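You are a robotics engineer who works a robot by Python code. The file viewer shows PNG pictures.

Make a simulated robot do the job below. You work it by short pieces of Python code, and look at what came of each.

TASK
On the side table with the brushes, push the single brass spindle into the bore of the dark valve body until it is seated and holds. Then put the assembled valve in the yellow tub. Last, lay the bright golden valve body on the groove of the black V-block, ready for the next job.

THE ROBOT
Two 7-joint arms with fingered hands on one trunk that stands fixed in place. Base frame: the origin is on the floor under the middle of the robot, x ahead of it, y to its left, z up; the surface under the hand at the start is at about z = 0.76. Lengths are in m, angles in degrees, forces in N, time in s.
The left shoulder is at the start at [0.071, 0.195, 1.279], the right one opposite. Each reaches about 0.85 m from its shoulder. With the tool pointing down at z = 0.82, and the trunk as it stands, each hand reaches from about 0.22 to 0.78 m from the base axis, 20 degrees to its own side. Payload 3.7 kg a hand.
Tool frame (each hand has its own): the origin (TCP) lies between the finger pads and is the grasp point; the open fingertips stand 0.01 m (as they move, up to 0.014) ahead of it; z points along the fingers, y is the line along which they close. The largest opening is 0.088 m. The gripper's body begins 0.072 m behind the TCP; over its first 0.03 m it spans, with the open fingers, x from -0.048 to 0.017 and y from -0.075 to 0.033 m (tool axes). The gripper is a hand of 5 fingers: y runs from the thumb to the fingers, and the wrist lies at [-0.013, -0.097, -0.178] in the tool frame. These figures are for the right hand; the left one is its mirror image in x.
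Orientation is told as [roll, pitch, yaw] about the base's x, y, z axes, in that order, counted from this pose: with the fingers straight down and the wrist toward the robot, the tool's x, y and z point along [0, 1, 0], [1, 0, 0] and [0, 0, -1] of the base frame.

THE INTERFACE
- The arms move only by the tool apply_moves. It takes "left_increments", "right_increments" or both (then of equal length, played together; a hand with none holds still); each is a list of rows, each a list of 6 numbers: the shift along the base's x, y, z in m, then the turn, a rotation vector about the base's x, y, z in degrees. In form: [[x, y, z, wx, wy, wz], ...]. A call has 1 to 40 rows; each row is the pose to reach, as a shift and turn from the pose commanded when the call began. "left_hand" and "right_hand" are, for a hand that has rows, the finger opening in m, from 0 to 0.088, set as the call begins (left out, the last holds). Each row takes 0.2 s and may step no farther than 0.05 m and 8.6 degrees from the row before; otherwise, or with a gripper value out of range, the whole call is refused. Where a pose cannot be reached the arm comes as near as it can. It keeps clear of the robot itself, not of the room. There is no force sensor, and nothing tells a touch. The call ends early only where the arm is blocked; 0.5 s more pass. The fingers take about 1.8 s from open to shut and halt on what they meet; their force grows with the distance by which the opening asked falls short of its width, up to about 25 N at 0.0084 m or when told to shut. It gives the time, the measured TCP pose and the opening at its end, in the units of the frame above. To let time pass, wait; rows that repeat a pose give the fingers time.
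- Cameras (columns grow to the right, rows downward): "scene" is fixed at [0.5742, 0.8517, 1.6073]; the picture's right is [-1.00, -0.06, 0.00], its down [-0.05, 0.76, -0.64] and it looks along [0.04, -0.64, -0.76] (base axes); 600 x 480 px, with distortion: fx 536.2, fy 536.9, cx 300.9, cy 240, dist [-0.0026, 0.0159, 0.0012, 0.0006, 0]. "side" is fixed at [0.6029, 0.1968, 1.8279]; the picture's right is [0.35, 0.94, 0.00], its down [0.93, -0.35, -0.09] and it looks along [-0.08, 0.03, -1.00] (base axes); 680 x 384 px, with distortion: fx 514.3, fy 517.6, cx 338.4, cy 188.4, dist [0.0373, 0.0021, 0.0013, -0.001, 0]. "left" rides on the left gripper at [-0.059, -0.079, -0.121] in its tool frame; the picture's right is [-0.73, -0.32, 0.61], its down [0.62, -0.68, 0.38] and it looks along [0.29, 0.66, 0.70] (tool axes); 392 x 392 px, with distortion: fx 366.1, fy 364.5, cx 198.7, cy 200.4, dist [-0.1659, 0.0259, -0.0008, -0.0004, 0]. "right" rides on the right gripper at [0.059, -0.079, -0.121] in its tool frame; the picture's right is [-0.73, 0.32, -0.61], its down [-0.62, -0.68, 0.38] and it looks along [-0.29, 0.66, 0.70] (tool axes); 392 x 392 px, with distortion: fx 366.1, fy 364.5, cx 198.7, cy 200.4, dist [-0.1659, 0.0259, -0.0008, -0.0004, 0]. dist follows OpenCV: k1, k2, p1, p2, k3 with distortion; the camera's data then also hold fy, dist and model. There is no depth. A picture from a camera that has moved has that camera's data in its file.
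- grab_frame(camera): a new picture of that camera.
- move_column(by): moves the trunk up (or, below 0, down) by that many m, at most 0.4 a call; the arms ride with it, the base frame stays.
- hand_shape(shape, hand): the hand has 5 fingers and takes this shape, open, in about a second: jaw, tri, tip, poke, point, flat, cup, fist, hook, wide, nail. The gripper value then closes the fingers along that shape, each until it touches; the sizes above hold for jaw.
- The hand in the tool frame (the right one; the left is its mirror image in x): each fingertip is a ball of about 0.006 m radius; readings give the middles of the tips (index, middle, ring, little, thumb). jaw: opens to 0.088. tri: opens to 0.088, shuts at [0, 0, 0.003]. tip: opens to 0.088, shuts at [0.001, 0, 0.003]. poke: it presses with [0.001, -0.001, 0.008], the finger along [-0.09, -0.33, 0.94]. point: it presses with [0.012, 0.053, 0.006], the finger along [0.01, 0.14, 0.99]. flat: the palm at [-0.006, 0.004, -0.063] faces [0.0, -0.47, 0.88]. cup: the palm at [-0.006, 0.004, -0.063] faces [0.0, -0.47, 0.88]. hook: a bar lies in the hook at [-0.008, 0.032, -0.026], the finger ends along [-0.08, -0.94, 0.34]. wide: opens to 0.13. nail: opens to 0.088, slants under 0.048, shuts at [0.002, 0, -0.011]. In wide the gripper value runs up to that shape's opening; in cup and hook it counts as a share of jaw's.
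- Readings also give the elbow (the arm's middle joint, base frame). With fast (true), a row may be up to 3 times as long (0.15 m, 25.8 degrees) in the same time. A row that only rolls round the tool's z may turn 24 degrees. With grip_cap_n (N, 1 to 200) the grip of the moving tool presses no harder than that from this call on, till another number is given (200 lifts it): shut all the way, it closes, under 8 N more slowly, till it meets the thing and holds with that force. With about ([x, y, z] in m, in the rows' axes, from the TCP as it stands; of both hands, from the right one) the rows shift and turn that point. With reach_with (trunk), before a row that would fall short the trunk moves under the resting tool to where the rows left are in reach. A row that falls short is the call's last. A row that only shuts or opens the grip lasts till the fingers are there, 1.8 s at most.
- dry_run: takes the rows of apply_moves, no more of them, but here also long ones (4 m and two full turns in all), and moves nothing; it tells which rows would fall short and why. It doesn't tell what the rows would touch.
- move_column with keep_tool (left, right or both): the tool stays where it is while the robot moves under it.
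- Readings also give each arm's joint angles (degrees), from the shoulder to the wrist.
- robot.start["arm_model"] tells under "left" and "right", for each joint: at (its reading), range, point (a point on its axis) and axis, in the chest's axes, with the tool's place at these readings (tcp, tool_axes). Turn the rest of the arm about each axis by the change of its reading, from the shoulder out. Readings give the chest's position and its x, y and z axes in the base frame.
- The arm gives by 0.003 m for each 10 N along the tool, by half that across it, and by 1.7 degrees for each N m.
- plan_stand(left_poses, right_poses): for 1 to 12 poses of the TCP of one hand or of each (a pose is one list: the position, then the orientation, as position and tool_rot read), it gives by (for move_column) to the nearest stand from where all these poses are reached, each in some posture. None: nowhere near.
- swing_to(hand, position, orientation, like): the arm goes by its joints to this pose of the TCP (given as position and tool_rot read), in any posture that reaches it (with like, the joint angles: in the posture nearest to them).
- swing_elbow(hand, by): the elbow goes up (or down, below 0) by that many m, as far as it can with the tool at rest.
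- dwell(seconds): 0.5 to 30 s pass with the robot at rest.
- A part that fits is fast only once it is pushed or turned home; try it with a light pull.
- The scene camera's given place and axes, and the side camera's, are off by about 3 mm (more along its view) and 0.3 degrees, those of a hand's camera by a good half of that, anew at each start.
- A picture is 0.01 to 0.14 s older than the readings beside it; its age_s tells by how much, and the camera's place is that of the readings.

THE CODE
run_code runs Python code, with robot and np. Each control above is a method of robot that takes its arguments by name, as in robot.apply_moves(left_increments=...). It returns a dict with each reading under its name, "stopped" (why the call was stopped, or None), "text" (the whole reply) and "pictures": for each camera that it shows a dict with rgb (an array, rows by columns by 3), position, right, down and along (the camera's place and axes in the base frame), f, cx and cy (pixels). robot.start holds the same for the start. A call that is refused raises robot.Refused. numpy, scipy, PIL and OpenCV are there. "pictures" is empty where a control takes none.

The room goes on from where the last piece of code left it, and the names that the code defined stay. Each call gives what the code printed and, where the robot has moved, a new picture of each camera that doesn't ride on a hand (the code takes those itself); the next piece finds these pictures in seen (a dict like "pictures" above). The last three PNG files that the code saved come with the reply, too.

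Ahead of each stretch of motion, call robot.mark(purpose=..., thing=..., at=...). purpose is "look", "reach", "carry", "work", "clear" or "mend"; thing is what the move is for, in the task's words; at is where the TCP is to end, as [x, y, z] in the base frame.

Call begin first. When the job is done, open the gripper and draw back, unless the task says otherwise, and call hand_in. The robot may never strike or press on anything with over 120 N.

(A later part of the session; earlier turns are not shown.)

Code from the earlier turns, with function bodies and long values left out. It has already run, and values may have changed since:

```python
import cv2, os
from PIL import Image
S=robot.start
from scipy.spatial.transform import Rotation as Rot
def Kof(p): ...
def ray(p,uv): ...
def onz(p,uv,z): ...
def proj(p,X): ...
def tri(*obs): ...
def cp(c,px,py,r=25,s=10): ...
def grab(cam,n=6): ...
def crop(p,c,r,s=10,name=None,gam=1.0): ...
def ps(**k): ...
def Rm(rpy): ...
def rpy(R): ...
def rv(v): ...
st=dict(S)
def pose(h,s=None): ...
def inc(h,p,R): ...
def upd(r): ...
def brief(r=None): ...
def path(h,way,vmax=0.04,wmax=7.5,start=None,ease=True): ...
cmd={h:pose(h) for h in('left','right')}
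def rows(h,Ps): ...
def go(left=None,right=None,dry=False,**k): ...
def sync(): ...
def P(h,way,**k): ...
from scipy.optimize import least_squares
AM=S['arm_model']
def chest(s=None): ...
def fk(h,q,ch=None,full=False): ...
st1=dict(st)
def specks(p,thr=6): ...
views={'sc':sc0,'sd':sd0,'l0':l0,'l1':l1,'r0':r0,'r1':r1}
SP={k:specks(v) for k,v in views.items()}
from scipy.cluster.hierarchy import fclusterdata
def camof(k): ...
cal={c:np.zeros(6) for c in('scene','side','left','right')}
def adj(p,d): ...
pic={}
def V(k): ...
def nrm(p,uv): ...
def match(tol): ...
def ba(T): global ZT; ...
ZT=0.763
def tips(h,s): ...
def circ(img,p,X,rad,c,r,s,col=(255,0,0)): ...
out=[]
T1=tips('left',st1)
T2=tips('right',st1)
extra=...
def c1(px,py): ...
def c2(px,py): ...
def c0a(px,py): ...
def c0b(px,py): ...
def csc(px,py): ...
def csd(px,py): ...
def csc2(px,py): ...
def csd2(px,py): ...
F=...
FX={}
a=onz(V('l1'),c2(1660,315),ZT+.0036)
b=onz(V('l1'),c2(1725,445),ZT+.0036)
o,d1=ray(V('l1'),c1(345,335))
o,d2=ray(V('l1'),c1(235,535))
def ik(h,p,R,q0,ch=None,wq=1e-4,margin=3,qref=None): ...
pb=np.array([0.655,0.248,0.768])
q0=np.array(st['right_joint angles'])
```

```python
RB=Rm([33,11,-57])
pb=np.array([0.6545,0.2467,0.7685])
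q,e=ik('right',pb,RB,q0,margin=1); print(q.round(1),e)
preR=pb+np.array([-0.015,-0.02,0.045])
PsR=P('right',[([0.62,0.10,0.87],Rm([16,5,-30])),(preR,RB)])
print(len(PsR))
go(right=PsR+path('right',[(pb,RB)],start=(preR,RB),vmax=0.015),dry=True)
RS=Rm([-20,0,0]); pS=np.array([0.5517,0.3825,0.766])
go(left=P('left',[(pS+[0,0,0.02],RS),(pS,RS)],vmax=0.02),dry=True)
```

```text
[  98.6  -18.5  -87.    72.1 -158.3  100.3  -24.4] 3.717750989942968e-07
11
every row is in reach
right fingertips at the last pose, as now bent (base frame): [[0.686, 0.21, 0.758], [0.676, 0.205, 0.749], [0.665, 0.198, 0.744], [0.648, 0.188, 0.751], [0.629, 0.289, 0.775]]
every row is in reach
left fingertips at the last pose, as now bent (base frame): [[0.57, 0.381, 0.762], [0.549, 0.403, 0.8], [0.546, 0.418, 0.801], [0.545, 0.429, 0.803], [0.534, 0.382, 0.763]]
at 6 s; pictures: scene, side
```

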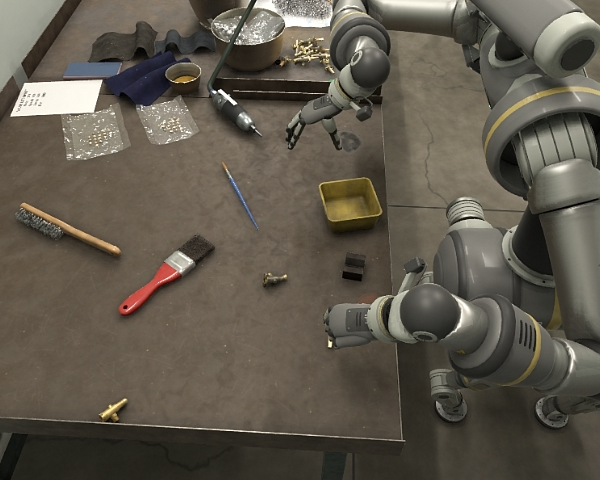

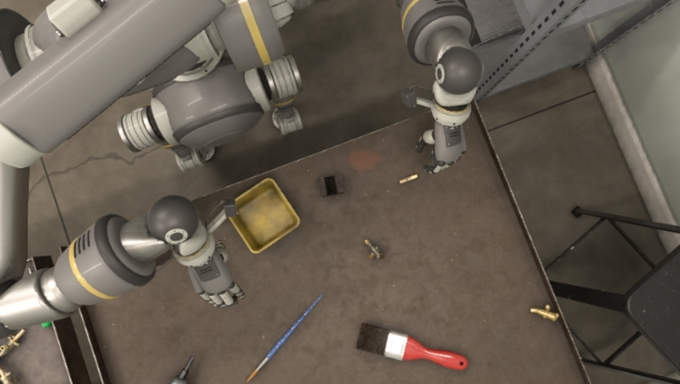

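```python
robot.mark(purpose='reach',thing='dark valve body and brass spindle',at=[float(x) for x in preR])
upd(robot.hand_shape(shape='tip',hand='right'))
PsL=P('left',[(pS+[0,0,0.018],RS)],vmax=0.008)
go(left=PsL,right=PsR,left_hand=0.018,right_hand=0.026); brief()
print(st['left_fingertips'],st['right_fingertips'])
STS={'l1':st1,'r1':st1,'l0':S,'r0':S}
def look(tag,cams='lr',n=4):
    for c in cams:
        views[c+tag]=grab('left' if c=='l' else 'right',n); STS[c+tag]=dict(st)
    Image.fromarray(cv2.resize(np.hstack([views[c+tag]['rgb'] for c in cams]),None,fx=2.5,fy=2.5,interpolation=cv2.INTER_CUBIC)).save('h.png')
look('2')
```

```text
!! right err 0.003264965543462855 time_s: 9.3
left_position: [0.5527, 0.3823, 0.7834]
left_tool_rot: [-20.0, 0.0, 0.1]
left_grip_width: 0.0156
left_shape: tip
left_fingertips: [[0.0003, 0.0141, 0.0024], [0.0061, -0.0028, -0.0392], [0.0211, -0.0056, -0.0467], [0.03, -0.007, -0.0531], [-0.0003, -0.0147, 0.0029]]
left_joint angles: [11.8, 46.7, 33.0, 121.5, 70.3, -69.9, 10.4]
left_elbow: [0.1552, 0.4486, 0.8625]
right_position: [0.6395, 0.2288, 0.811]
right_tool_rot: [32.8, 11.1, -57.2]
right_grip_width: 0.0262
right_shape: tip
right_fingertips: [[0.0003, 0.0184, 0.0025], [-0.0082, -0.0029, -0.0391], [-0.0204, -0.0063, -0.0472], 
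left [0.5527, 0.3823, 0.7834] [-20.0, 0.0, 0.1] w 0.0156 q [11.8, 46.7, 33.0, 121.5, 70.3, -69.9, 10.4] elb [0.1552, 0.4486, 0.8625]
right [0.6395, 0.2288, 0.811] [32.8, 11.1, -57.2] w 0.0262 q [115.1, -15.1, -96.3, 83.1, -137.5, 100.9, -11.7] elb [0.5347, -0.0785, 0.9995]
t 9.3 stopped None chest [0.2097, -0.0006, 1.0797]
[[0.0003, 0.0141, 0.0024], [0.0061, -0.0028, -0.0392], [0.0211, -0.0056, -0.0467], [0.03, -0.007, -0.0531], [-0.0003, -0.0147, 0.0029]] [[0.0003, 0.0184, 0.0025], [-0.0082, -0.0029, -0.0391], [-0.0204, -0.0063, -0.0472], [-0.0311, -0.0077, -0.0523], [-0.0003, -0.0192, 0.0021]]
at 9 s; pictures: scene, side, h.png
```

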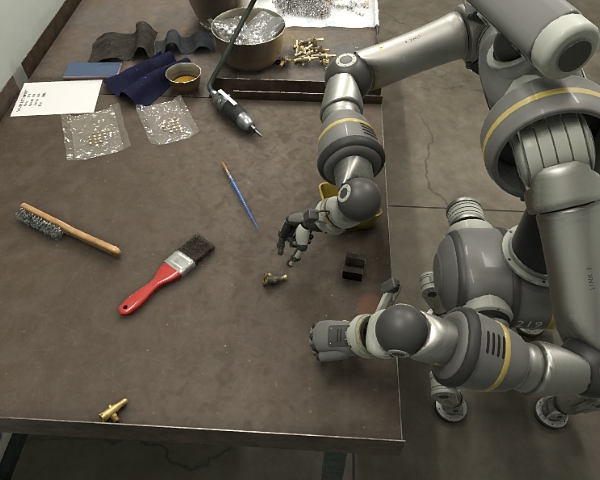

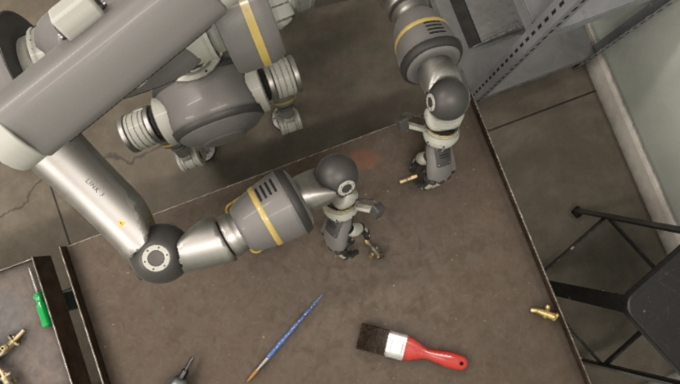

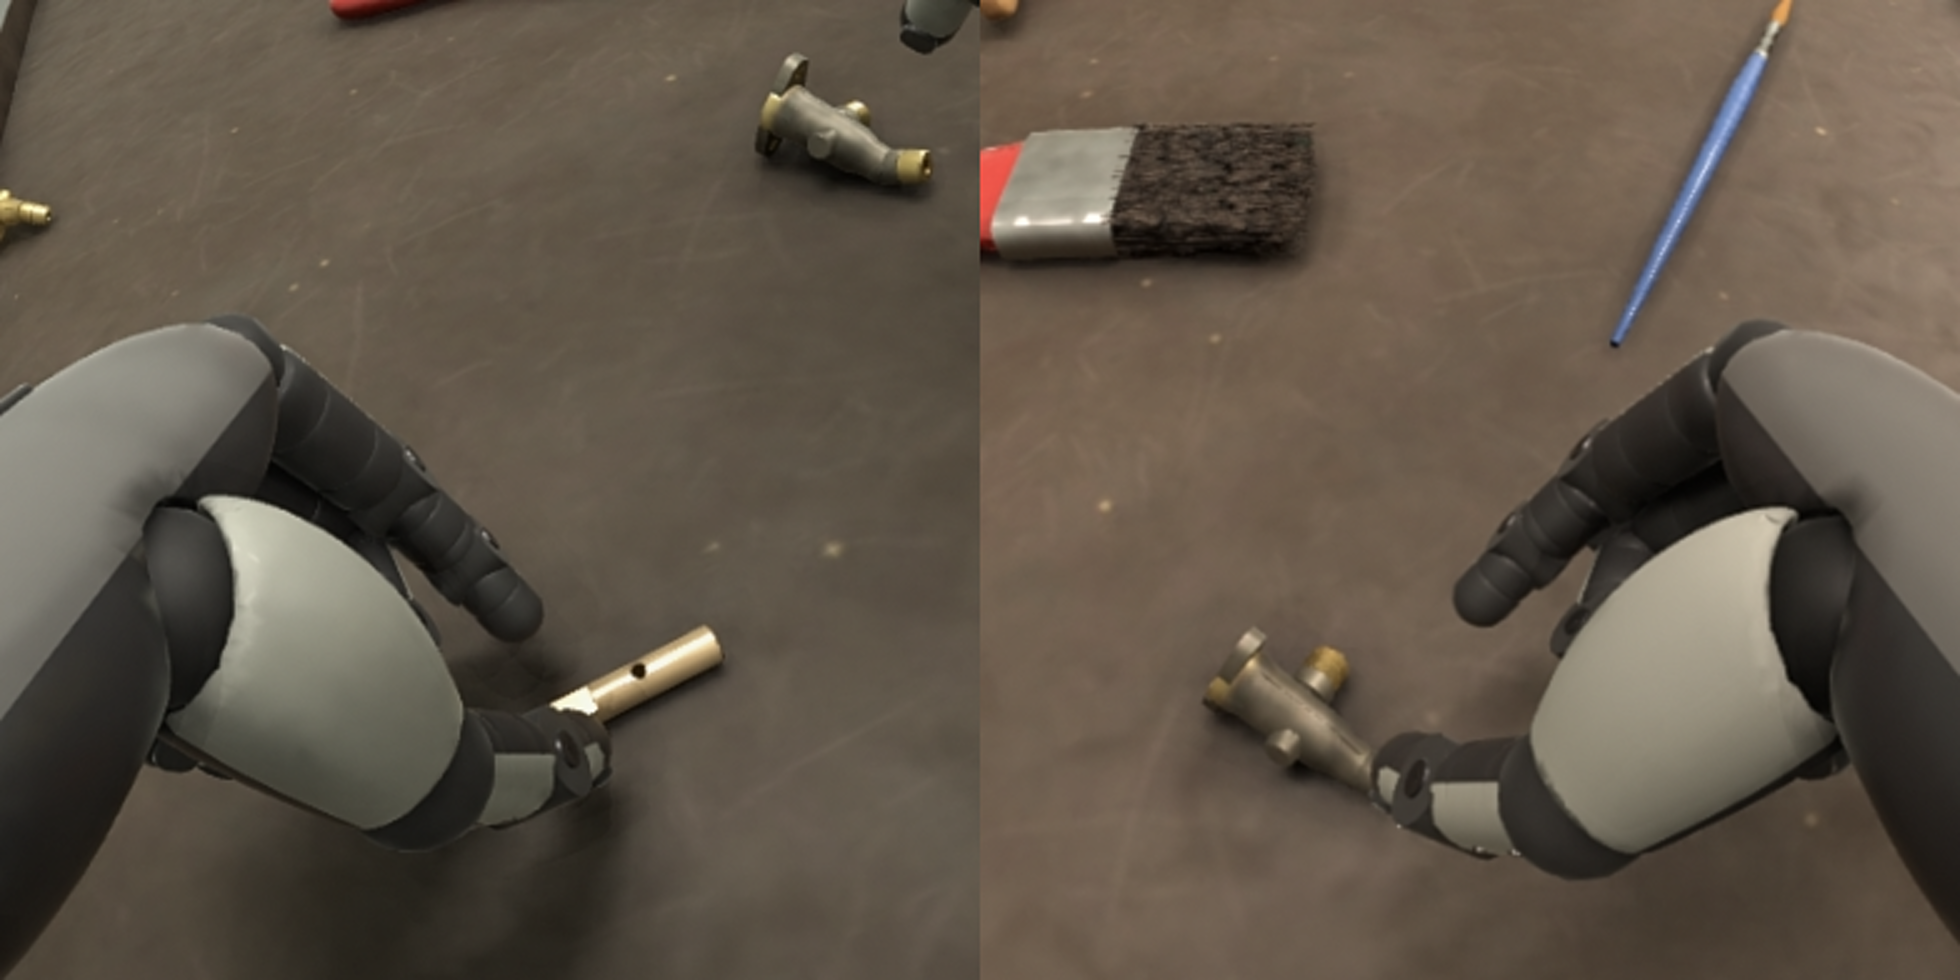

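```python
def camT(p):
    B=np.array([p['right'],p['down'],p['along']]).T; U,_,Vt=np.linalg.svd(B); return np.array(p['position']),U@Vt
HE={}
for h,k in(('left','l0'),('right','r0')):
    c,B=camT(S['pictures'][h]); p,R=pose(h,S); HE[h]=(R.T@(c-p),R.T@B); print(HE[h])
def toolof(k):
    h=camof(k); c,B=camT(views[k]); R=B@HE[h][1].T; return c-R@HE[h][0],R
for k in('l1','r1','l2','r2'): p,R=toolof(k); print(k,p,rpy(R))
print(cmd['left'][0],cmd['right'][0])
for k in('l2','r2'): SP[k]=specks(views[k])
for tol in(0.004,0.003): s=ba(match(tol))
for c in cal: print(c,cal[c][:3]*1000,np.degrees(cal[c][3:]))
print({k:np.r_[v[:3]*1000,np.degrees(v[3:])].round(2) for k,v in pic.items()})
a=[crop(views['l2'],(338,50),40,12,None,.8),crop(views['r2'],(125,285),40,12,None,.8)]
b=[crop(views['l2'],(255,275),40,12,None,1.0),crop(sc:=seen['scene'],(295,245),40,12,None,.7)]
Image.fromarray(np.vstack([np.hstack(a),np.hstack(b)])).save('o.png')
```

```text
(array([-0.0579, -0.0794, -0.122 ]), array([[-0.7265,  0.6234,  0.2892],
       [-0.3229, -0.6812,  0.657 ],
       [ 0.6066,  0.3839,  0.6962]]))
(array([ 0.0591, -0.079 , -0.1192]), array([[-0.7252, -0.6247, -0.2896],
       [ 0.3226, -0.6799,  0.6586],
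       [-0.6083,  0.3841,  0.6946]]))
l1 [0.5293 0.3934 0.8518] [-19.9034  -0.0875   0.134 ]
r1 [ 0.5972 -0.0159  0.8797] [ 0.2581  0.0134 -0.0627]
l2 [0.5522 0.3821 0.7842] [-19.8859  -0.1288   0.0262]
r2 [0.6378 0.2278 0.8122] [ 32.7989  11.1442 -57.1717]
[0.5517 0.3825 0.784 ] [0.6395 0.2267 0.8135]
tracks 42 rms 0.48 ZT 0.757 +- 0.0011
tracks 42 rms 0.48 ZT 0.757 +- 0.0011
scene [-1.1737  0.879  -2.9308] [-0.2012  0.0999  0.2183]
side [ 0.5846  1.5955 -1.4405] [-0.2284 -0.1207  0.1467]
left [ 0.2815  1.6183 -0.5662] [0.0725 0.0556 0.1859]
right [-1.2618 -0.4124 -3.8811] [-0.2626  0.0203 -0.0647]
{'l0': array([ 0.26, -0.07,  0.13,  0.01,  0.05,  0.  ]), 'l1': array([-0.4 , -0.07,  0.07,  0.02, -0.05,  0.03]), 'r0': array([-0.01,  0.11,  0.14, -0.06,  0.  ,  0.05]), 'r1': array([ 0.1 , -0.14, -0.15,  0.05,  0.04,  0.01]), 'l2': array([ 0.32,  0.32, -0.22, -0.03,  0.02, -0.02]), 'r2': array([-0.09, -0.12, -0.1 , -0.02, -0.03, -0.07])}
at 9 s; pictures: o.png
```

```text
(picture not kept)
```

```python
HE={'left':(np.array([-0.059,-0.079,-0.121]),HE['left'][1]),'right':(np.array([0.059,-0.079,-0.121]),HE['right'][1])}
for k in('l0','r0','l1','r1','l2','r2'): p,R=toolof(k); print(k,p,rpy(R),STS[k][camof(k)+'_position'])
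def A(px,py): return cp((338,50),px,py,40,12)
def B(px,py): return cp((125,285),px-960,py,40,12)
def C(px,py): return cp((255,275),px,py-960,40,12)
F['boss']+=[('l2',A(355,585)),('r2',B(1370,685))]
F['hole']+=[('l2',C(484,1361))]
F['nozzle_end']+=[('l2',A(872,675))]
F['ear']+=[('l2',A(248,165)),('r2',B(1245,130))]
for k in('boss','hole','nozzle_end','ear'):
    FX[k],e=tri(*[(V(a),uv) for a,uv in F[k]]); print(k,FX[k],e)
def linedist(o,d,p,u):
    n=np.cross(d,u); n/=np.linalg.norm(n); return (o-p)@n
def axfit(obs,p0,u0,r0):
    e1=np.cross(u0,[0,0,1.]);e1/=np.linalg.norm(e1);e2=np.cross(u0,e1)
    R_=[ray(V(k),uv) for k,uv in obs]
    def g(x):
        u=u0+x[2]*e1+x[3]*e2; return p0+x[0]*e1+x[1]*e2,u/np.linalg.norm(u)
    def f(x):
        p,u=g(x); return [abs(linedist(o,d,p,u))-x[4] for o,d in R_]
    s=least_squares(f,[0,0,0,0,r0],x_scale=[1e-3,1e-3,.02,.02,1e-3]); return *g(s.x),s.x[4],s.fun
ob=[('l2',A(300,318)),('l2',A(420,398)),('l2',A(520,458)),('l2',A(190,535)),('l2',A(290,592)),('l2',A(420,665)),
    ('r2',B(1340,235)),('r2',B(1450,315)),('r2',B(1620,440)),('r2',B(1170,485)),('r2',B(1300,585)),('r2',B(1480,705))]
pB,uB,rB,res=axfit(ob,np.array([0.679,0.257,0.769]),np.array([0.915,0.39,0.1]),0.007)
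print(pB,uB,rB,res*1000,np.degrees(np.arctan2(uB[1],uB[0])),np.degrees(np.arcsin(uB[2])))
def along(k,uv,p,u):
    o,d=ray(V(k),uv); M=np.array([u,-d]).T; t=np.linalg.lstsq(M,o-p,rcond=None)[0]; return t[0],linedist(o,d,p,u)
for k in('boss','port','nozzle_end','ear'): D=FX[k]-pB; print(k,D@uB,np.linalg.norm(D-uB*(D@uB)))
for n,k,uv in[('collar front','r2',B(1010,430)),('collar front','r2',B(1085,310)),('neck top','r2',B(1815,640)),('neck bot','r2',B(1800,865)),('neck','l2',A(680,592)),('neck','l2',A(630,762)),('tp','r2',B(1720,545)),('tp','r2',B(1650,785))]: print(n,np.array(along(k,uv,pB,uB)))
ob=[('l2',C(260,1420)),('l2',C(500,1295)),('l2',C(780,1150)),('l2',C(340,1600)),('l2',C(600,1462)),('l2',C(880,1312))]
for k,uv in ob: print(onz(V(k),uv,ZT+.0034))
print(onz(V('l2'),C(858,1222),ZT+.0034))
```

```text
l0 [0.31   0.377  0.9902] [0. 0. 0.] [0.3104, 0.3759, 0.9892]
r0 [ 0.598  -0.0155  1.0751] [0.  0.1 0. ] [0.598, -0.0156, 1.0769]
l1 [0.5289 0.3948 0.8524] [-19.9034  -0.0875   0.134 ] [0.5288, 0.395, 0.8517]
r1 [ 0.5972 -0.0158  0.8778] [ 0.2581  0.0134 -0.0627] [0.5966, -0.0163, 0.8789]
l2 [0.5518 0.3835 0.7847] [-19.8859  -0.1288   0.0262] [0.5527, 0.3823, 0.7834]
r2 [0.6385 0.2286 0.8108] [ 32.7989  11.1442 -57.1717] [0.6395, 0.2288, 0.811]
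boss [0.6589 0.2587 0.7694] [0.0002, 0.0005, 0.0007, 0.0014, 0.0013, 0.0026]
hole [0.5522 0.3658 0.7637] [0.0005, 0.0003, 0.0004, 0.0004, 0.0006]
nozzle_end [0.6386 0.24   0.7654] [0.0001, 0.0003, 0.001, 0.0007, 0.001]
ear [0.6775 0.2517 0.7836] [0.0012, 0.0007, 0.0015, 0.0003, 0.0027, 0.0013]
[0.6772 0.2593 0.7767] [0.8652 0.3624 0.3465] 0.006514333475947031 [ 0.1945 -0.2667 -0.3005  0.1084 -0.0704 -0.3924  0.1444  0.1491  0.0729
  0.0658  0.2926  0.0023] 22.7279866361628 20.27546245544025
boss -0.01853087686286348 0.006601786570138961
port -0.015969037173614548 0.020219062844469247
nozzle_end -0.04432889492644095 0.005200908316225914
ear -6.748295102594471e-05 0.010240294801249921
collar front [-0.0008 -0.0087]
collar front [-0.0003 -0.0026]
neck top [-0.0354  0.0044]
neck bot [-0.0407 -0.0042]
neck [-0.0326  0.0045]
neck [-0.0355 -0.0046]
tp [-0.0293  0.0054]
tp [-0.033  -0.0051]
[0.5559 0.3754 0.7604]
[0.556  0.3645 0.7604]
[0.5561 0.3519 0.7604]
[0.5472 0.3756 0.7604]
[0.5474 0.3642 0.7604]
[0.5477 0.3518 0.7604]
[0.5516 0.3507 0.7604]
at 9 s; pictures: none, as the robot has not moved
```

```python
def ba2(T,FF):
    global ZT
    cs=list(cal); hk=[k for k in views if k[0] in 'lr']
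    obs={k:[(i,m[k][1],0.3) for i,m in enumerate(T) if k in m] for k in views}
    fk_=list(FF)
    for j,n in enumerate(fk_):
        for k,uv in FF[n]: obs[k].append((len(T)+j,uv,0.6))
    N={k:(np.array([o[0] for o in v]),nrm(views[k],[o[1] for o in v]),np.array([o[2] for o in v])) for k,v in obs.items() if v}
    x0=np.r_[np.concatenate([cal[c] for c in cs]),ZT,np.zeros(6*len(hk)),np.array([np.mean([a[2][:2] for a in m.values()],0) for m in T]).ravel(),np.ravel([FX[n] for n in fk_])]
    o1=25+6*len(hk); o2=o1+2*len(T)
    def f(x):
        X=np.r_[np.c_[x[o1:o2].reshape(-1,2),np.full(len(T),x[24])],x[o2:].reshape(-1,3)]; res=[]
        for k,(idx,n,sg) in N.items():
            p=adj(views[k],x[6*cs.index(camof(k)):][:6])
            if k in hk: p=adj(p,x[25+6*hk.index(k):][:6])
            D=X[idx]-p['position']; z=D@p['along']
            e=((np.c_[D@p['right']/z,D@p['down']/z]-n)*p['f']/sg[:,None]).ravel()
            res.append(np.sign(e)*np.sqrt(4*np.log1p(e**2/4)))
        for k,uv,Xk,sg in extra:
            p=adj(views[k],x[6*cs.index(camof(k)):][:6]); res.append((proj(p,Xk)[0]-uv)/sg)
        for i,c in enumerate(cs):
            sg=np.r_[.003,.003,.005,[np.radians(.3)]*3]*(1 if i<2 else .55); res.append(x[6*i:6*i+6]/sg)
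        res.append(x[25:o1]/np.tile(np.r_[[.0008]*3,[np.radians(.1)]*3],len(hk)))
        return np.concatenate(res)
    s=least_squares(f,x0,x_scale=0.001)
    for i,c in enumerate(cs): cal[c]=s.x[6*i:6*i+6]
    for i,k in enumerate(hk): pic[k]=s.x[25+6*i:][:6]
    for j,n in enumerate(fk_): FX[n]=s.x[o2+3*j:][:3]
    ZT=s.x[24]; Cv=np.linalg.inv(s.jac.T@s.jac)
    print('tracks',len(T),'rms',np.sqrt(np.mean(s.fun**2)).round(2),'ZT',round(ZT,4),'+-',np.sqrt(Cv[24,24]).round(4))
# tip constraints in the tool frame, through the nominal mount
def tipX(k,t): p,R=toolof(k); return p+R@np.array(t)
extra=[('l1',np.array(cp((215,270),376,238,60,8)),tipX('l1',[0.0,0.018,0.003]),2),
('r1',np.array(cp((240,215),272,266,60,8)),tipX('r1',[0.005,0.049,0.002]),2),('r1',np.array(cp((240,215),425,403,60,8)),tipX('r1',[-0.009,0.05,0.003]),1.5),('r1',np.array(cp((240,215),603,510,60,8)),tipX('r1',[-0.023,0.05,0]),1.5)]
FF={n:F[n] for n in('boss','hole','nozzle_end')}
T=match(0.005); print([list(m) for m in T if 'r2' in m or 'l2' in m])
ba2(T,FF); ba2(match(0.003),FF)
for c in cal: print(c,cal[c][:3]*1000,np.degrees(cal[c][3:]))
print({k:np.r_[v[:3]*1000,np.degrees(v[3:])].round(2) for k,v in pic.items()})
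for k in F:
    FX[k],e=tri(*[(V(a),uv) for a,uv in F[k]]); print(k,FX[k],e)
def tooltrue(k):
    h=camof(k); q=adj(views[k],pic[k]); c,B_=camT(q); R=B_@HE[h][1].T; return c-R@HE[h][0],R
for k in('l2','r2'): p,R=tooltrue(k); print(k,p,rpy(R))
```

```text
[['r0', 'r1', 'r2'], ['sc', 'sd', 'l0', 'l1', 'l2'], ['sc', 'sd', 'l0', 'l1', 'l2'], ['l1', 'l2'], ['r1', 'r2'], ['r0', 'r1', 'r2'], ['sc', 'r0', 'r2'], ['sc', 'sd', 'r0', 'r2'], ['sc', 'l2'], ['sc', 'sd', 'l0', 'l1', 'l2'], ['l1', 'r2'], ['l1', 'r2'], ['sd', 'r0', 'r1', 'r2'], ['sc', 'sd', 'l0', 'r2'], ['sc', 'sd', 'l0', 'r2'], ['sc', 'l0', 'l1', 'l2']]
tracks 43 rms 0.56 ZT 0.7593 +- 0.0013
tracks 44 rms 0.47 ZT 0.7595 +- 0.0013
scene [-0.4992 -1.0719 -0.5622] [-0.2686  0.1185  0.1123]
side [0.4293 1.3701 1.4626] [-0.1891 -0.0976  0.0386]
left [ 0.1719  1.1269 -0.4628] [0.0722 0.0457 0.0821]
right [-2.2027 -0.5354 -2.6907] [-0.0959 -0.0578 -0.0842]
{'l0': array([0.22, 0.01, 0.08, 0.02, 0.01, 0.03]), 'l1': array([-0.57,  0.34, -1.1 ,  0.09, -0.04,  0.02]), 'r0': array([-0.36,  0.19, -0.05, -0.07, -0.03,  0.11]), 'r1': array([ 0.17, -0.64, -1.32,  0.13,  0.04,  0.07]), 'l2': array([ 0.82,  0.32,  0.94, -0.1 ,  0.06, -0.02]), 'r2': array([-0.18, -0.91,  1.13, -0.03, -0.02, -0.22])}
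hole [0.5512 0.3657 0.7662] [0.0002, 0.0002, 0.0004, 0.0004, 0.0002]
flatc [0.5507 0.382  0.7653] [0.0002, 0.0007, 0.0002, 0.0005]
nozzle_end [0.6374 0.2407 0.7673] [0.0003, 0.0002, 0.0006, 0.0008, 0.0001]
nozzle_c [0.6404 0.2425 0.7671] [0.0004, 0.0006, 0.0001, 0.0009]
boss [0.6584 0.259  0.7709] [0.0001, 0.0003, 0.0002, 0.0004, 0.0002, 0.0005]
port [0.6713 0.2385 0.7658] [0.0007, 0.0, 0.0002, 0.0006]
ear [0.6768 0.2521 0.7851] [0.001, 0.0006, 0.0007, 0.0008, 0.0015, 0.0006]
mouth [0.678  0.2591 0.7735] [0.0006, 0.002, 0.0013, 0.0012]
l2 [0.5517 0.3829 0.7834] [-19.9123  -0.0133   0.0401]
r2 [0.6396 0.2279 0.8103] [ 32.6916  11.146  -57.0014]
at 9 s; pictures: none, as the robot has not moved
```

```python
ob=[('l2',A(300,318)),('l2',A(420,398)),('l2',A(520,458)),('l2',A(190,535)),('l2',A(290,592)),('l2',A(420,665)),
    ('r2',B(1340,235)),('r2',B(1450,315)),('r2',B(1620,440)),('r2',B(1170,485)),('r2',B(1300,585)),('r2',B(1480,705))]
pB,uB,rB,res=axfit(ob,np.array([0.678,0.258,0.772]),np.array([0.915,0.39,0.1]),0.007)
print(pB,uB,rB,res*1000,np.degrees(np.arctan2(uB[1],uB[0])),np.degrees(np.arcsin(uB[2])))
neck,e=tri((V('l2'),A(655,678)),(V('r2'),B(1790,760)),(V('l1'),c1(675,680)),(V('sd'),csd(985,258)),(V('sc'),csc(535,335))); print('neck',neck,e)
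mo,e=tri((V('l2'),A(170,415)),(V('r2'),B(1120,290)),(V('sc'),csc(172,385))); print('mouth',mo,e)
for k in('boss','port','nozzle_end','ear'): D=FX[k]-pB; print(k,D@uB,D-uB*(D@uB))
ob=[('l2',C(260,1420)),('l2',C(500,1295)),('l2',C(780,1150)),('l2',C(340,1600)),('l2',C(600,1462)),('l2',C(880,1312))]
print(np.array([onz(V(k),uv,ZT+.0034) for k,uv in ob]))
print(onz(V('l2'),C(858,1222),ZT+.0034),onz(V('l1'),c2(1135,680),ZT+.0034))
def draw(k,c,r,s,items,gam=.8):
    im=crop(views[k],c,r,s,None,gam).copy(); p=V(k)
    for Q,col in items:
        q=(proj(p,Q)-[int(c[0]-r),int(c[1]-r)]+.5)*s-.5
        cv2.polylines(im,[np.round(q).astype(np.int32)],False,col,1,cv2.LINE_AA)
    return im
def ring(c,u,r):
    e1=np.cross(u,[0,0,1.]);e1/=np.linalg.norm(e1);e2=np.cross(u,e1);a=np.linspace(0,2*np.pi,49)
    return c+r*(np.outer(np.cos(a),e1)+np.outer(np.sin(a),e2))
it=[(ring(pB+uB*s,uB,r),(0,255,0)) for s,r in[(0,rB),(-.02,rB),(-.027,.0055),(-.035,.0045)]]+[(np.array([pB,pB-uB*.04]),(255,0,0))]
Image.fromarray(np.vstack([np.hstack([draw('l2',(338,50),40,10,it),draw('r2',(125,285),40,10,it)]),np.hstack([draw('sc',(274,279),20,20,it),draw('sd',(373,249),20,20,it)])])).save('o.png')
```

```text
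[0.6777 0.258  0.7748] [0.863  0.3663 0.348 ] 0.006520989908313589 [ 0.2107 -0.2488 -0.28    0.1281 -0.0527 -0.3776  0.1291  0.1316  0.0521
  0.0448  0.2743 -0.0116] 22.998985716003496 20.366361940811277
neck [0.6462 0.2459 0.766 ] [0.002, 0.0001, 0.0019, 0.0025, 0.0016]
mouth [0.6786 0.2585 0.7734] [0.0008, 0.0009, 0.0007]
boss -0.017623163751232632 [-0.0041  0.0075  0.0022]
port -0.01577226862922313 [ 0.0072 -0.0136 -0.0035]
nozzle_end -0.04367246962755621 [-0.0026 -0.0012  0.0078]
ear 0.00068469434023973 [-0.0015 -0.0061  0.0101]
[[0.5549 0.3746 0.7629]
 [0.5551 0.364  0.7629]
 [0.5552 0.3516 0.7629]
 [0.5464 0.3749 0.7629]
 [0.5467 0.3637 0.7629]
 [0.5469 0.3515 0.7629]]
[0.5508 0.3505 0.7629] [0.5508 0.3874 0.7629]
at 9 s; pictures: o.png
```

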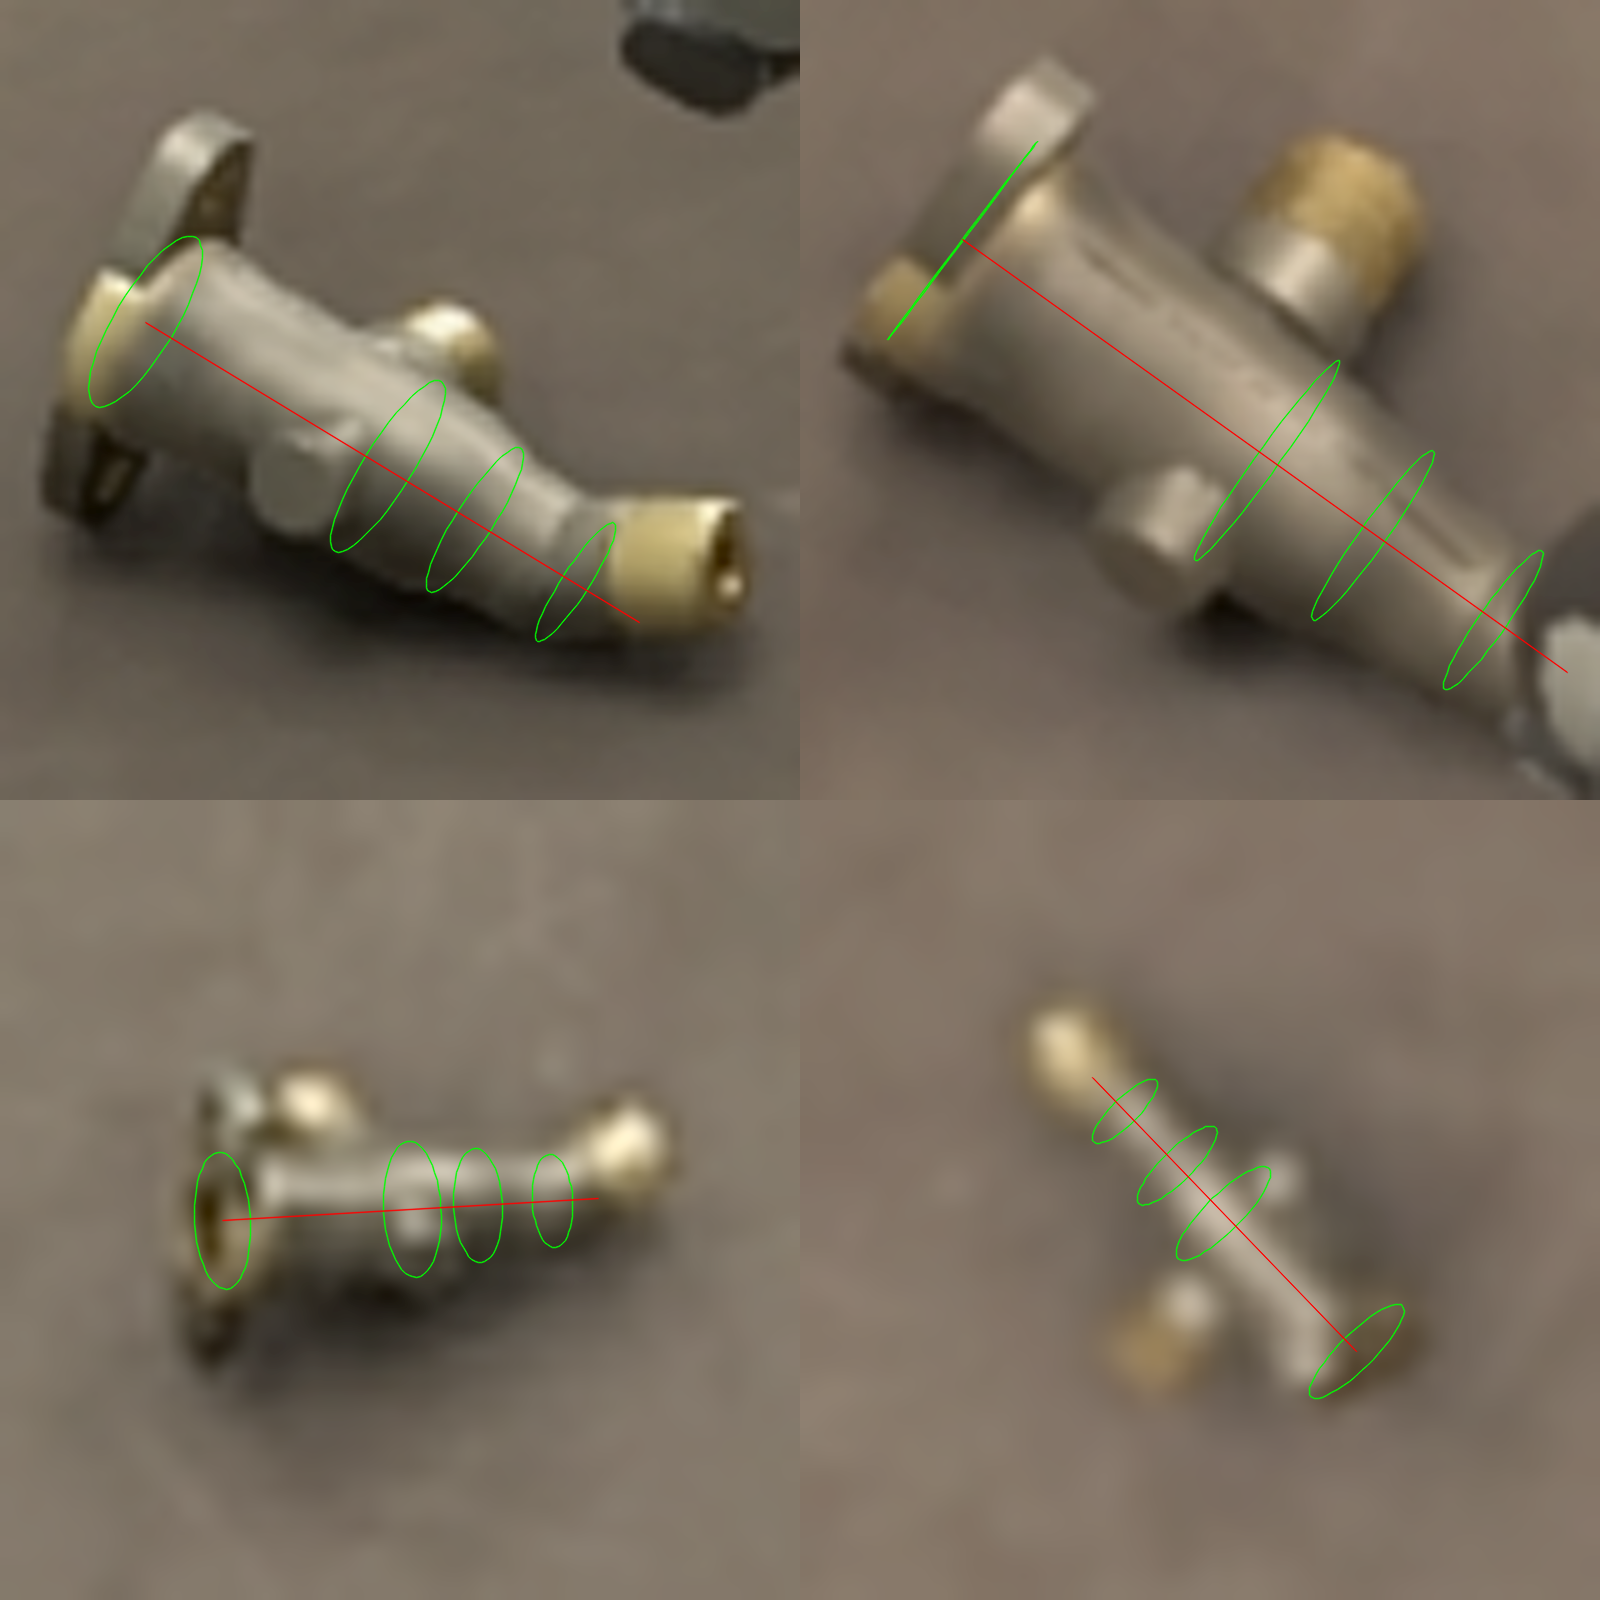

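```python
views['sc2']=grab('scene'); views['sd2']=grab('side')
pR,RR=tooltrue('r2')
def onplane(k,uv,p,n):
    o,d=ray(V(k),uv); return o+d*((p-o)@n)/(d@n)
for n,uv,x in[('mid DIP low',(1410-960,1465-960),-0.009),('mid DIP c',(1420-960,1425-960),-0.009),('mid PIP',(1370-960,1350-960),-0.009),('index',(1267-960,1530-960),0),('thumb',(1385-960,1665-960),0)]:
    X=onplane('sc2',cp((295,245),*uv,40,12),pR+RR[:,0]*x,RR[:,0]); print(n,RR.T@(X-pR))
uB=np.array([np.cos(np.radians(19))*np.cos(np.radians(23)),np.cos(np.radians(19))*np.sin(np.radians(23)),np.sin(np.radians(19))])
pB=np.array([0.678,0.2582,0.7743])
g=pB-uB*0.0262; print('pinch on axis',g)
RB=Rm([32,10,-58])
g[2]=0.7682
pb=g-RB@np.array([0,0,0.0026]); print('TCP',pb)
q,e=ik('right',pb,RB,st['right_joint angles'],margin=1); print(q.round(1),e)
for n in('nozzle_end','nozzle_c','boss','port','ear'): print(n,RB.T@(FX[n]-pb))
print('axis in tool',RB.T@uB,RB.T@(pB-pb))
for y in(.016,.0115): print([ (pb+RB@np.array(t)).round(4) for t in([0,y,.003],[0,-y-.001,.002])])
Image.fromarray(np.hstack([crop(views['sc2'],(295,240),35,14,None,.6),crop(views['sd2'],(348,238),35,14,None,.6)])).save('o.png')
```

```text
mid DIP low [-0.009   0.0046 -0.0202]
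mid DIP c [-0.009   0.0064 -0.0266]
mid PIP [-0.009  0.025 -0.029]
index [-0.      0.0194  0.0025]
thumb [-0.     -0.02    0.0018]
pinch on axis [0.6552 0.2485 0.7658]
TCP [0.6542 0.2475 0.7704]
[ 110.8  -20.2  -98.9   70.6 -140.6   95.8  -15. ] 1.373576900632959e-07
nozzle_end [-0.017  -0.0026 -0.0064]
nozzle_c [-0.0141 -0.0025 -0.0044]
boss [ 0.0078 -0.0075  0.0058]
port [0.0074 0.0172 0.0065]
ear [ 0.0268  0.0053 -0.0021]
axis in tool [0.9755 0.0891 0.2012] [0.0243 0.0028 0.0099]
[array([0.6637, 0.2353, 0.7651]), array([0.6461, 0.2625, 0.7717])]
[array([0.6613, 0.2391, 0.7659]), array([0.6485, 0.2587, 0.7709])]
at 9 s; pictures: o.png
```

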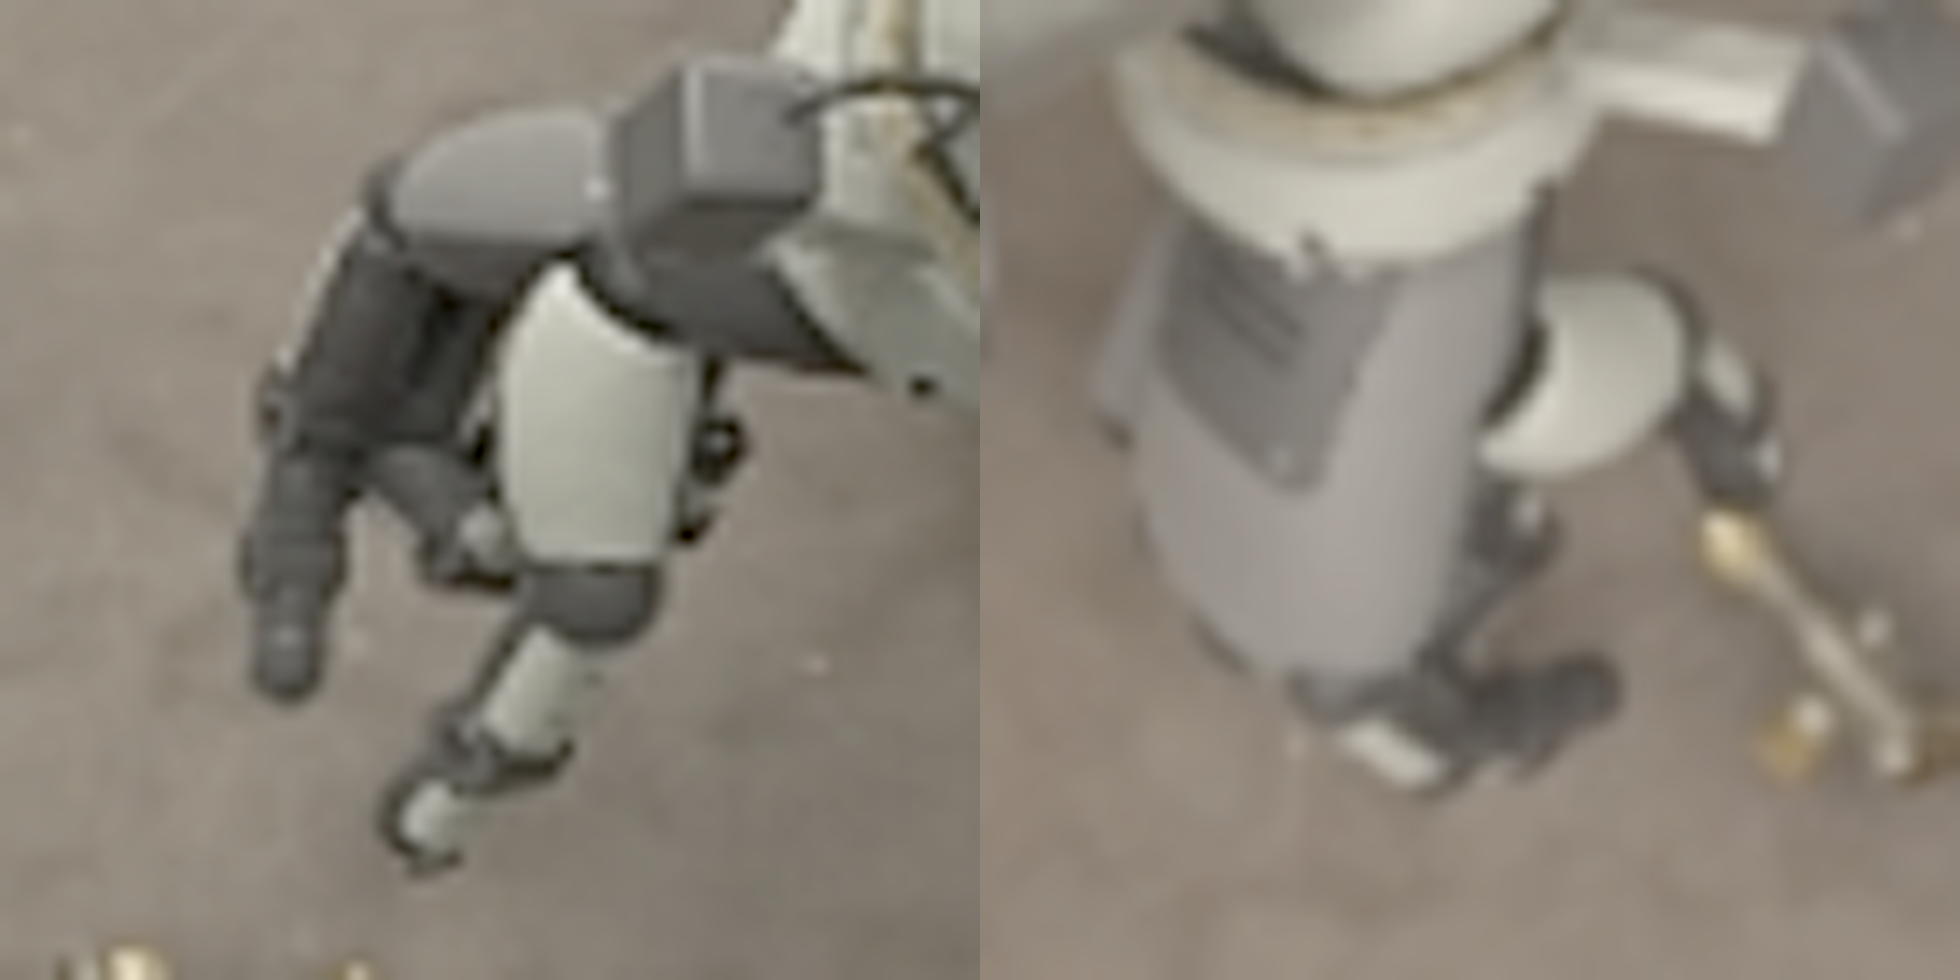

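```python
g=pB-uB*0.0278; print(g); g[2]=ZT+0.0070
for o in[(38,6,-56),(42,6,-58),(42,5,-56),(45,4,-57),(45,6,-60),(42,8,-60)]:
    R=Rm(o); p=g-R@np.array([0,0,0.0026]); q,e=ik('right',p,R,st['right_joint angles'],margin=1.5)
    print(o,q.round(1),round(e,4),'elb',fk('right',q,full=True)[2][3].round(3),'port',R.T@(FX['port']-p),'axis',R.T@uB)
    r=robot.dry_run(right_increments=rows('right',[(p,R)])); print('   ',r['text'].split('\n')[0])
```

```text
[0.6538 0.2479 0.7652]
(38, 6, -56) [ 111.6  -20.5 -104.    73.4 -144.9   95.9   -9.7] 0.0 elb [ 0.514 -0.052  0.98 ] port [0.008  0.0175 0.0074] axis [0.9423 0.1454 0.3014]
    every row is in reach
(42, 6, -58) [ 110.9  -20.9 -105.2   73.7 -147.6   96.9   -4.9] 0.0 elb [ 0.512 -0.05   0.976] port [0.0081 0.0172 0.0084] axis [0.921  0.1131 0.3728]
    every row is in reach
(42, 5, -56) [ 111.6  -20.5 -106.1   74.7 -147.8   96.1   -5.7] 0.0 elb [ 0.514 -0.052  0.979] port [0.0075 0.0176 0.0082] axis [0.9173 0.1514 0.3683]
    every row is in reach
(45, 4, -57) [ 111.9  -21.5 -108.4   74.5 -148.9   96.8   -2. ] 0.0 elb [ 0.512 -0.047  0.98 ] port [0.0071 0.0174 0.009 ] axis [0.8962 0.1411 0.4207]
    every row is in reach
(45, 6, -60) [ 109.2  -21.5 -105.1   73.1 -150.9   98.6   -2. ] 0.0 elb [ 0.508 -0.047  0.968] port [0.0082 0.0169 0.0092] axis [0.9011 0.0806 0.4261]
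    every row is in reach
(42, 8, -60) [ 110.6  -21.  -104.3   73.2 -146.7   97.    -3.2] 0.0 elb [ 0.511 -0.049  0.975] port [0.0089 0.0168 0.0083] axis [0.9239 0.0688 0.3765]
    every row is in reach
at 9 s; pictures: scene, side
```

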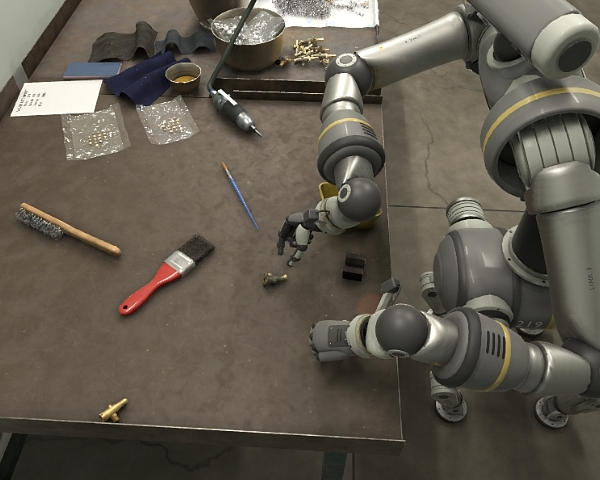

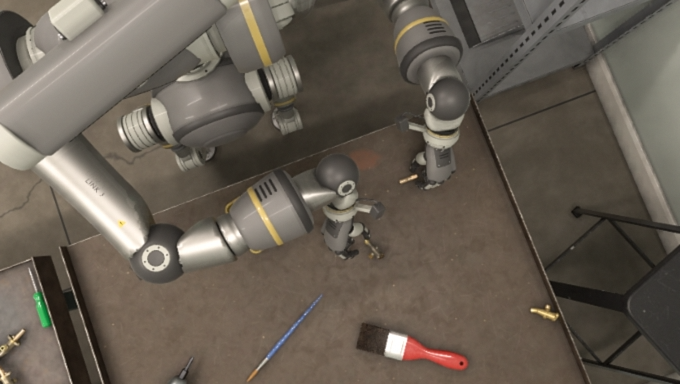

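```python
cmd['left']=(tooltrue('l2')[0],cmd['left'][1]); cmd['right']=(tooltrue('r2')[0],cmd['right'][1])
RB=Rm([42,6,-59]); pb=g-RB@np.array([0,0,0.0026])+[0,0,0.0003]
pS=np.array([0.5505,0.3824,0.7680])
PsR=P('right',[(pb+[-0.002,-0.001,0.02],RB)],vmax=0.012,wmax=4,ease=False); PsR+=path('right',[(pb,RB)],start=PsR[-1],vmax=0.007)
PsL=P('left',[(pS,RS)],vmax=0.004)
robot.mark(purpose='reach',thing='dark valve body and brass spindle',at=[float(x) for x in pb])
go(left=PsL,right=PsR,right_hand=0.021); brief(); print(pb,pS)
print(st['left_fingertips'],st['right_fingertips'])
look('3')
for k in('l3','r3'): p,R=toolof(k); print(k,p,rpy(R))
a=[crop(views['l3'],(240,260),55,9,None,.7),crop(views['r3'],(160,262),55,9,None,.7)]
Image.fromarray(np.hstack(a)).save('o.png')
```

```text
left [0.5514, 0.3815, 0.7704] [-19.9, -0.1, 0.0] w 0.018 q [11.6, 45.9, 31.6, 120.3, 69.5, -68.5, 9.0] elb [0.1533, 0.4478, 0.8573]
right [0.6519, 0.2461, 0.7712] [42.0, 6.2, -58.8] w 0.0215 q [106.7, -20.3, -100.7, 73.5, -153.4, 99.9, -8.2] elb [0.5103, -0.053, 0.9586]
t 11.2 stopped None chest [0.2116, -0.0002, 1.0803]
[0.6524 0.2469 0.7687] [0.5505 0.3824 0.768 ]
[[0.0003, 0.0141, 0.0024], [0.0061, -0.0028, -0.0392], [0.0211, -0.0056, -0.0467], [0.03, -0.007, -0.0531], [-0.0017, -0.015, 0.0021]] [[0.0004, 0.0162, 0.0028], [-0.0082, -0.0029, -0.0391], [-0.0207, -0.0059, -0.0455], [-0.0291, -0.007, -0.052], [-0.0009, -0.0171, 0.0015]]
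l3 [0.5519 0.3826 0.7707] [-19.7689  -0.0093   0.1529]
r3 [0.6517 0.2473 0.772 ] [ 42.0115   6.1683 -58.8604]
at 11 s; pictures: scene, side, h.png, o.png
```

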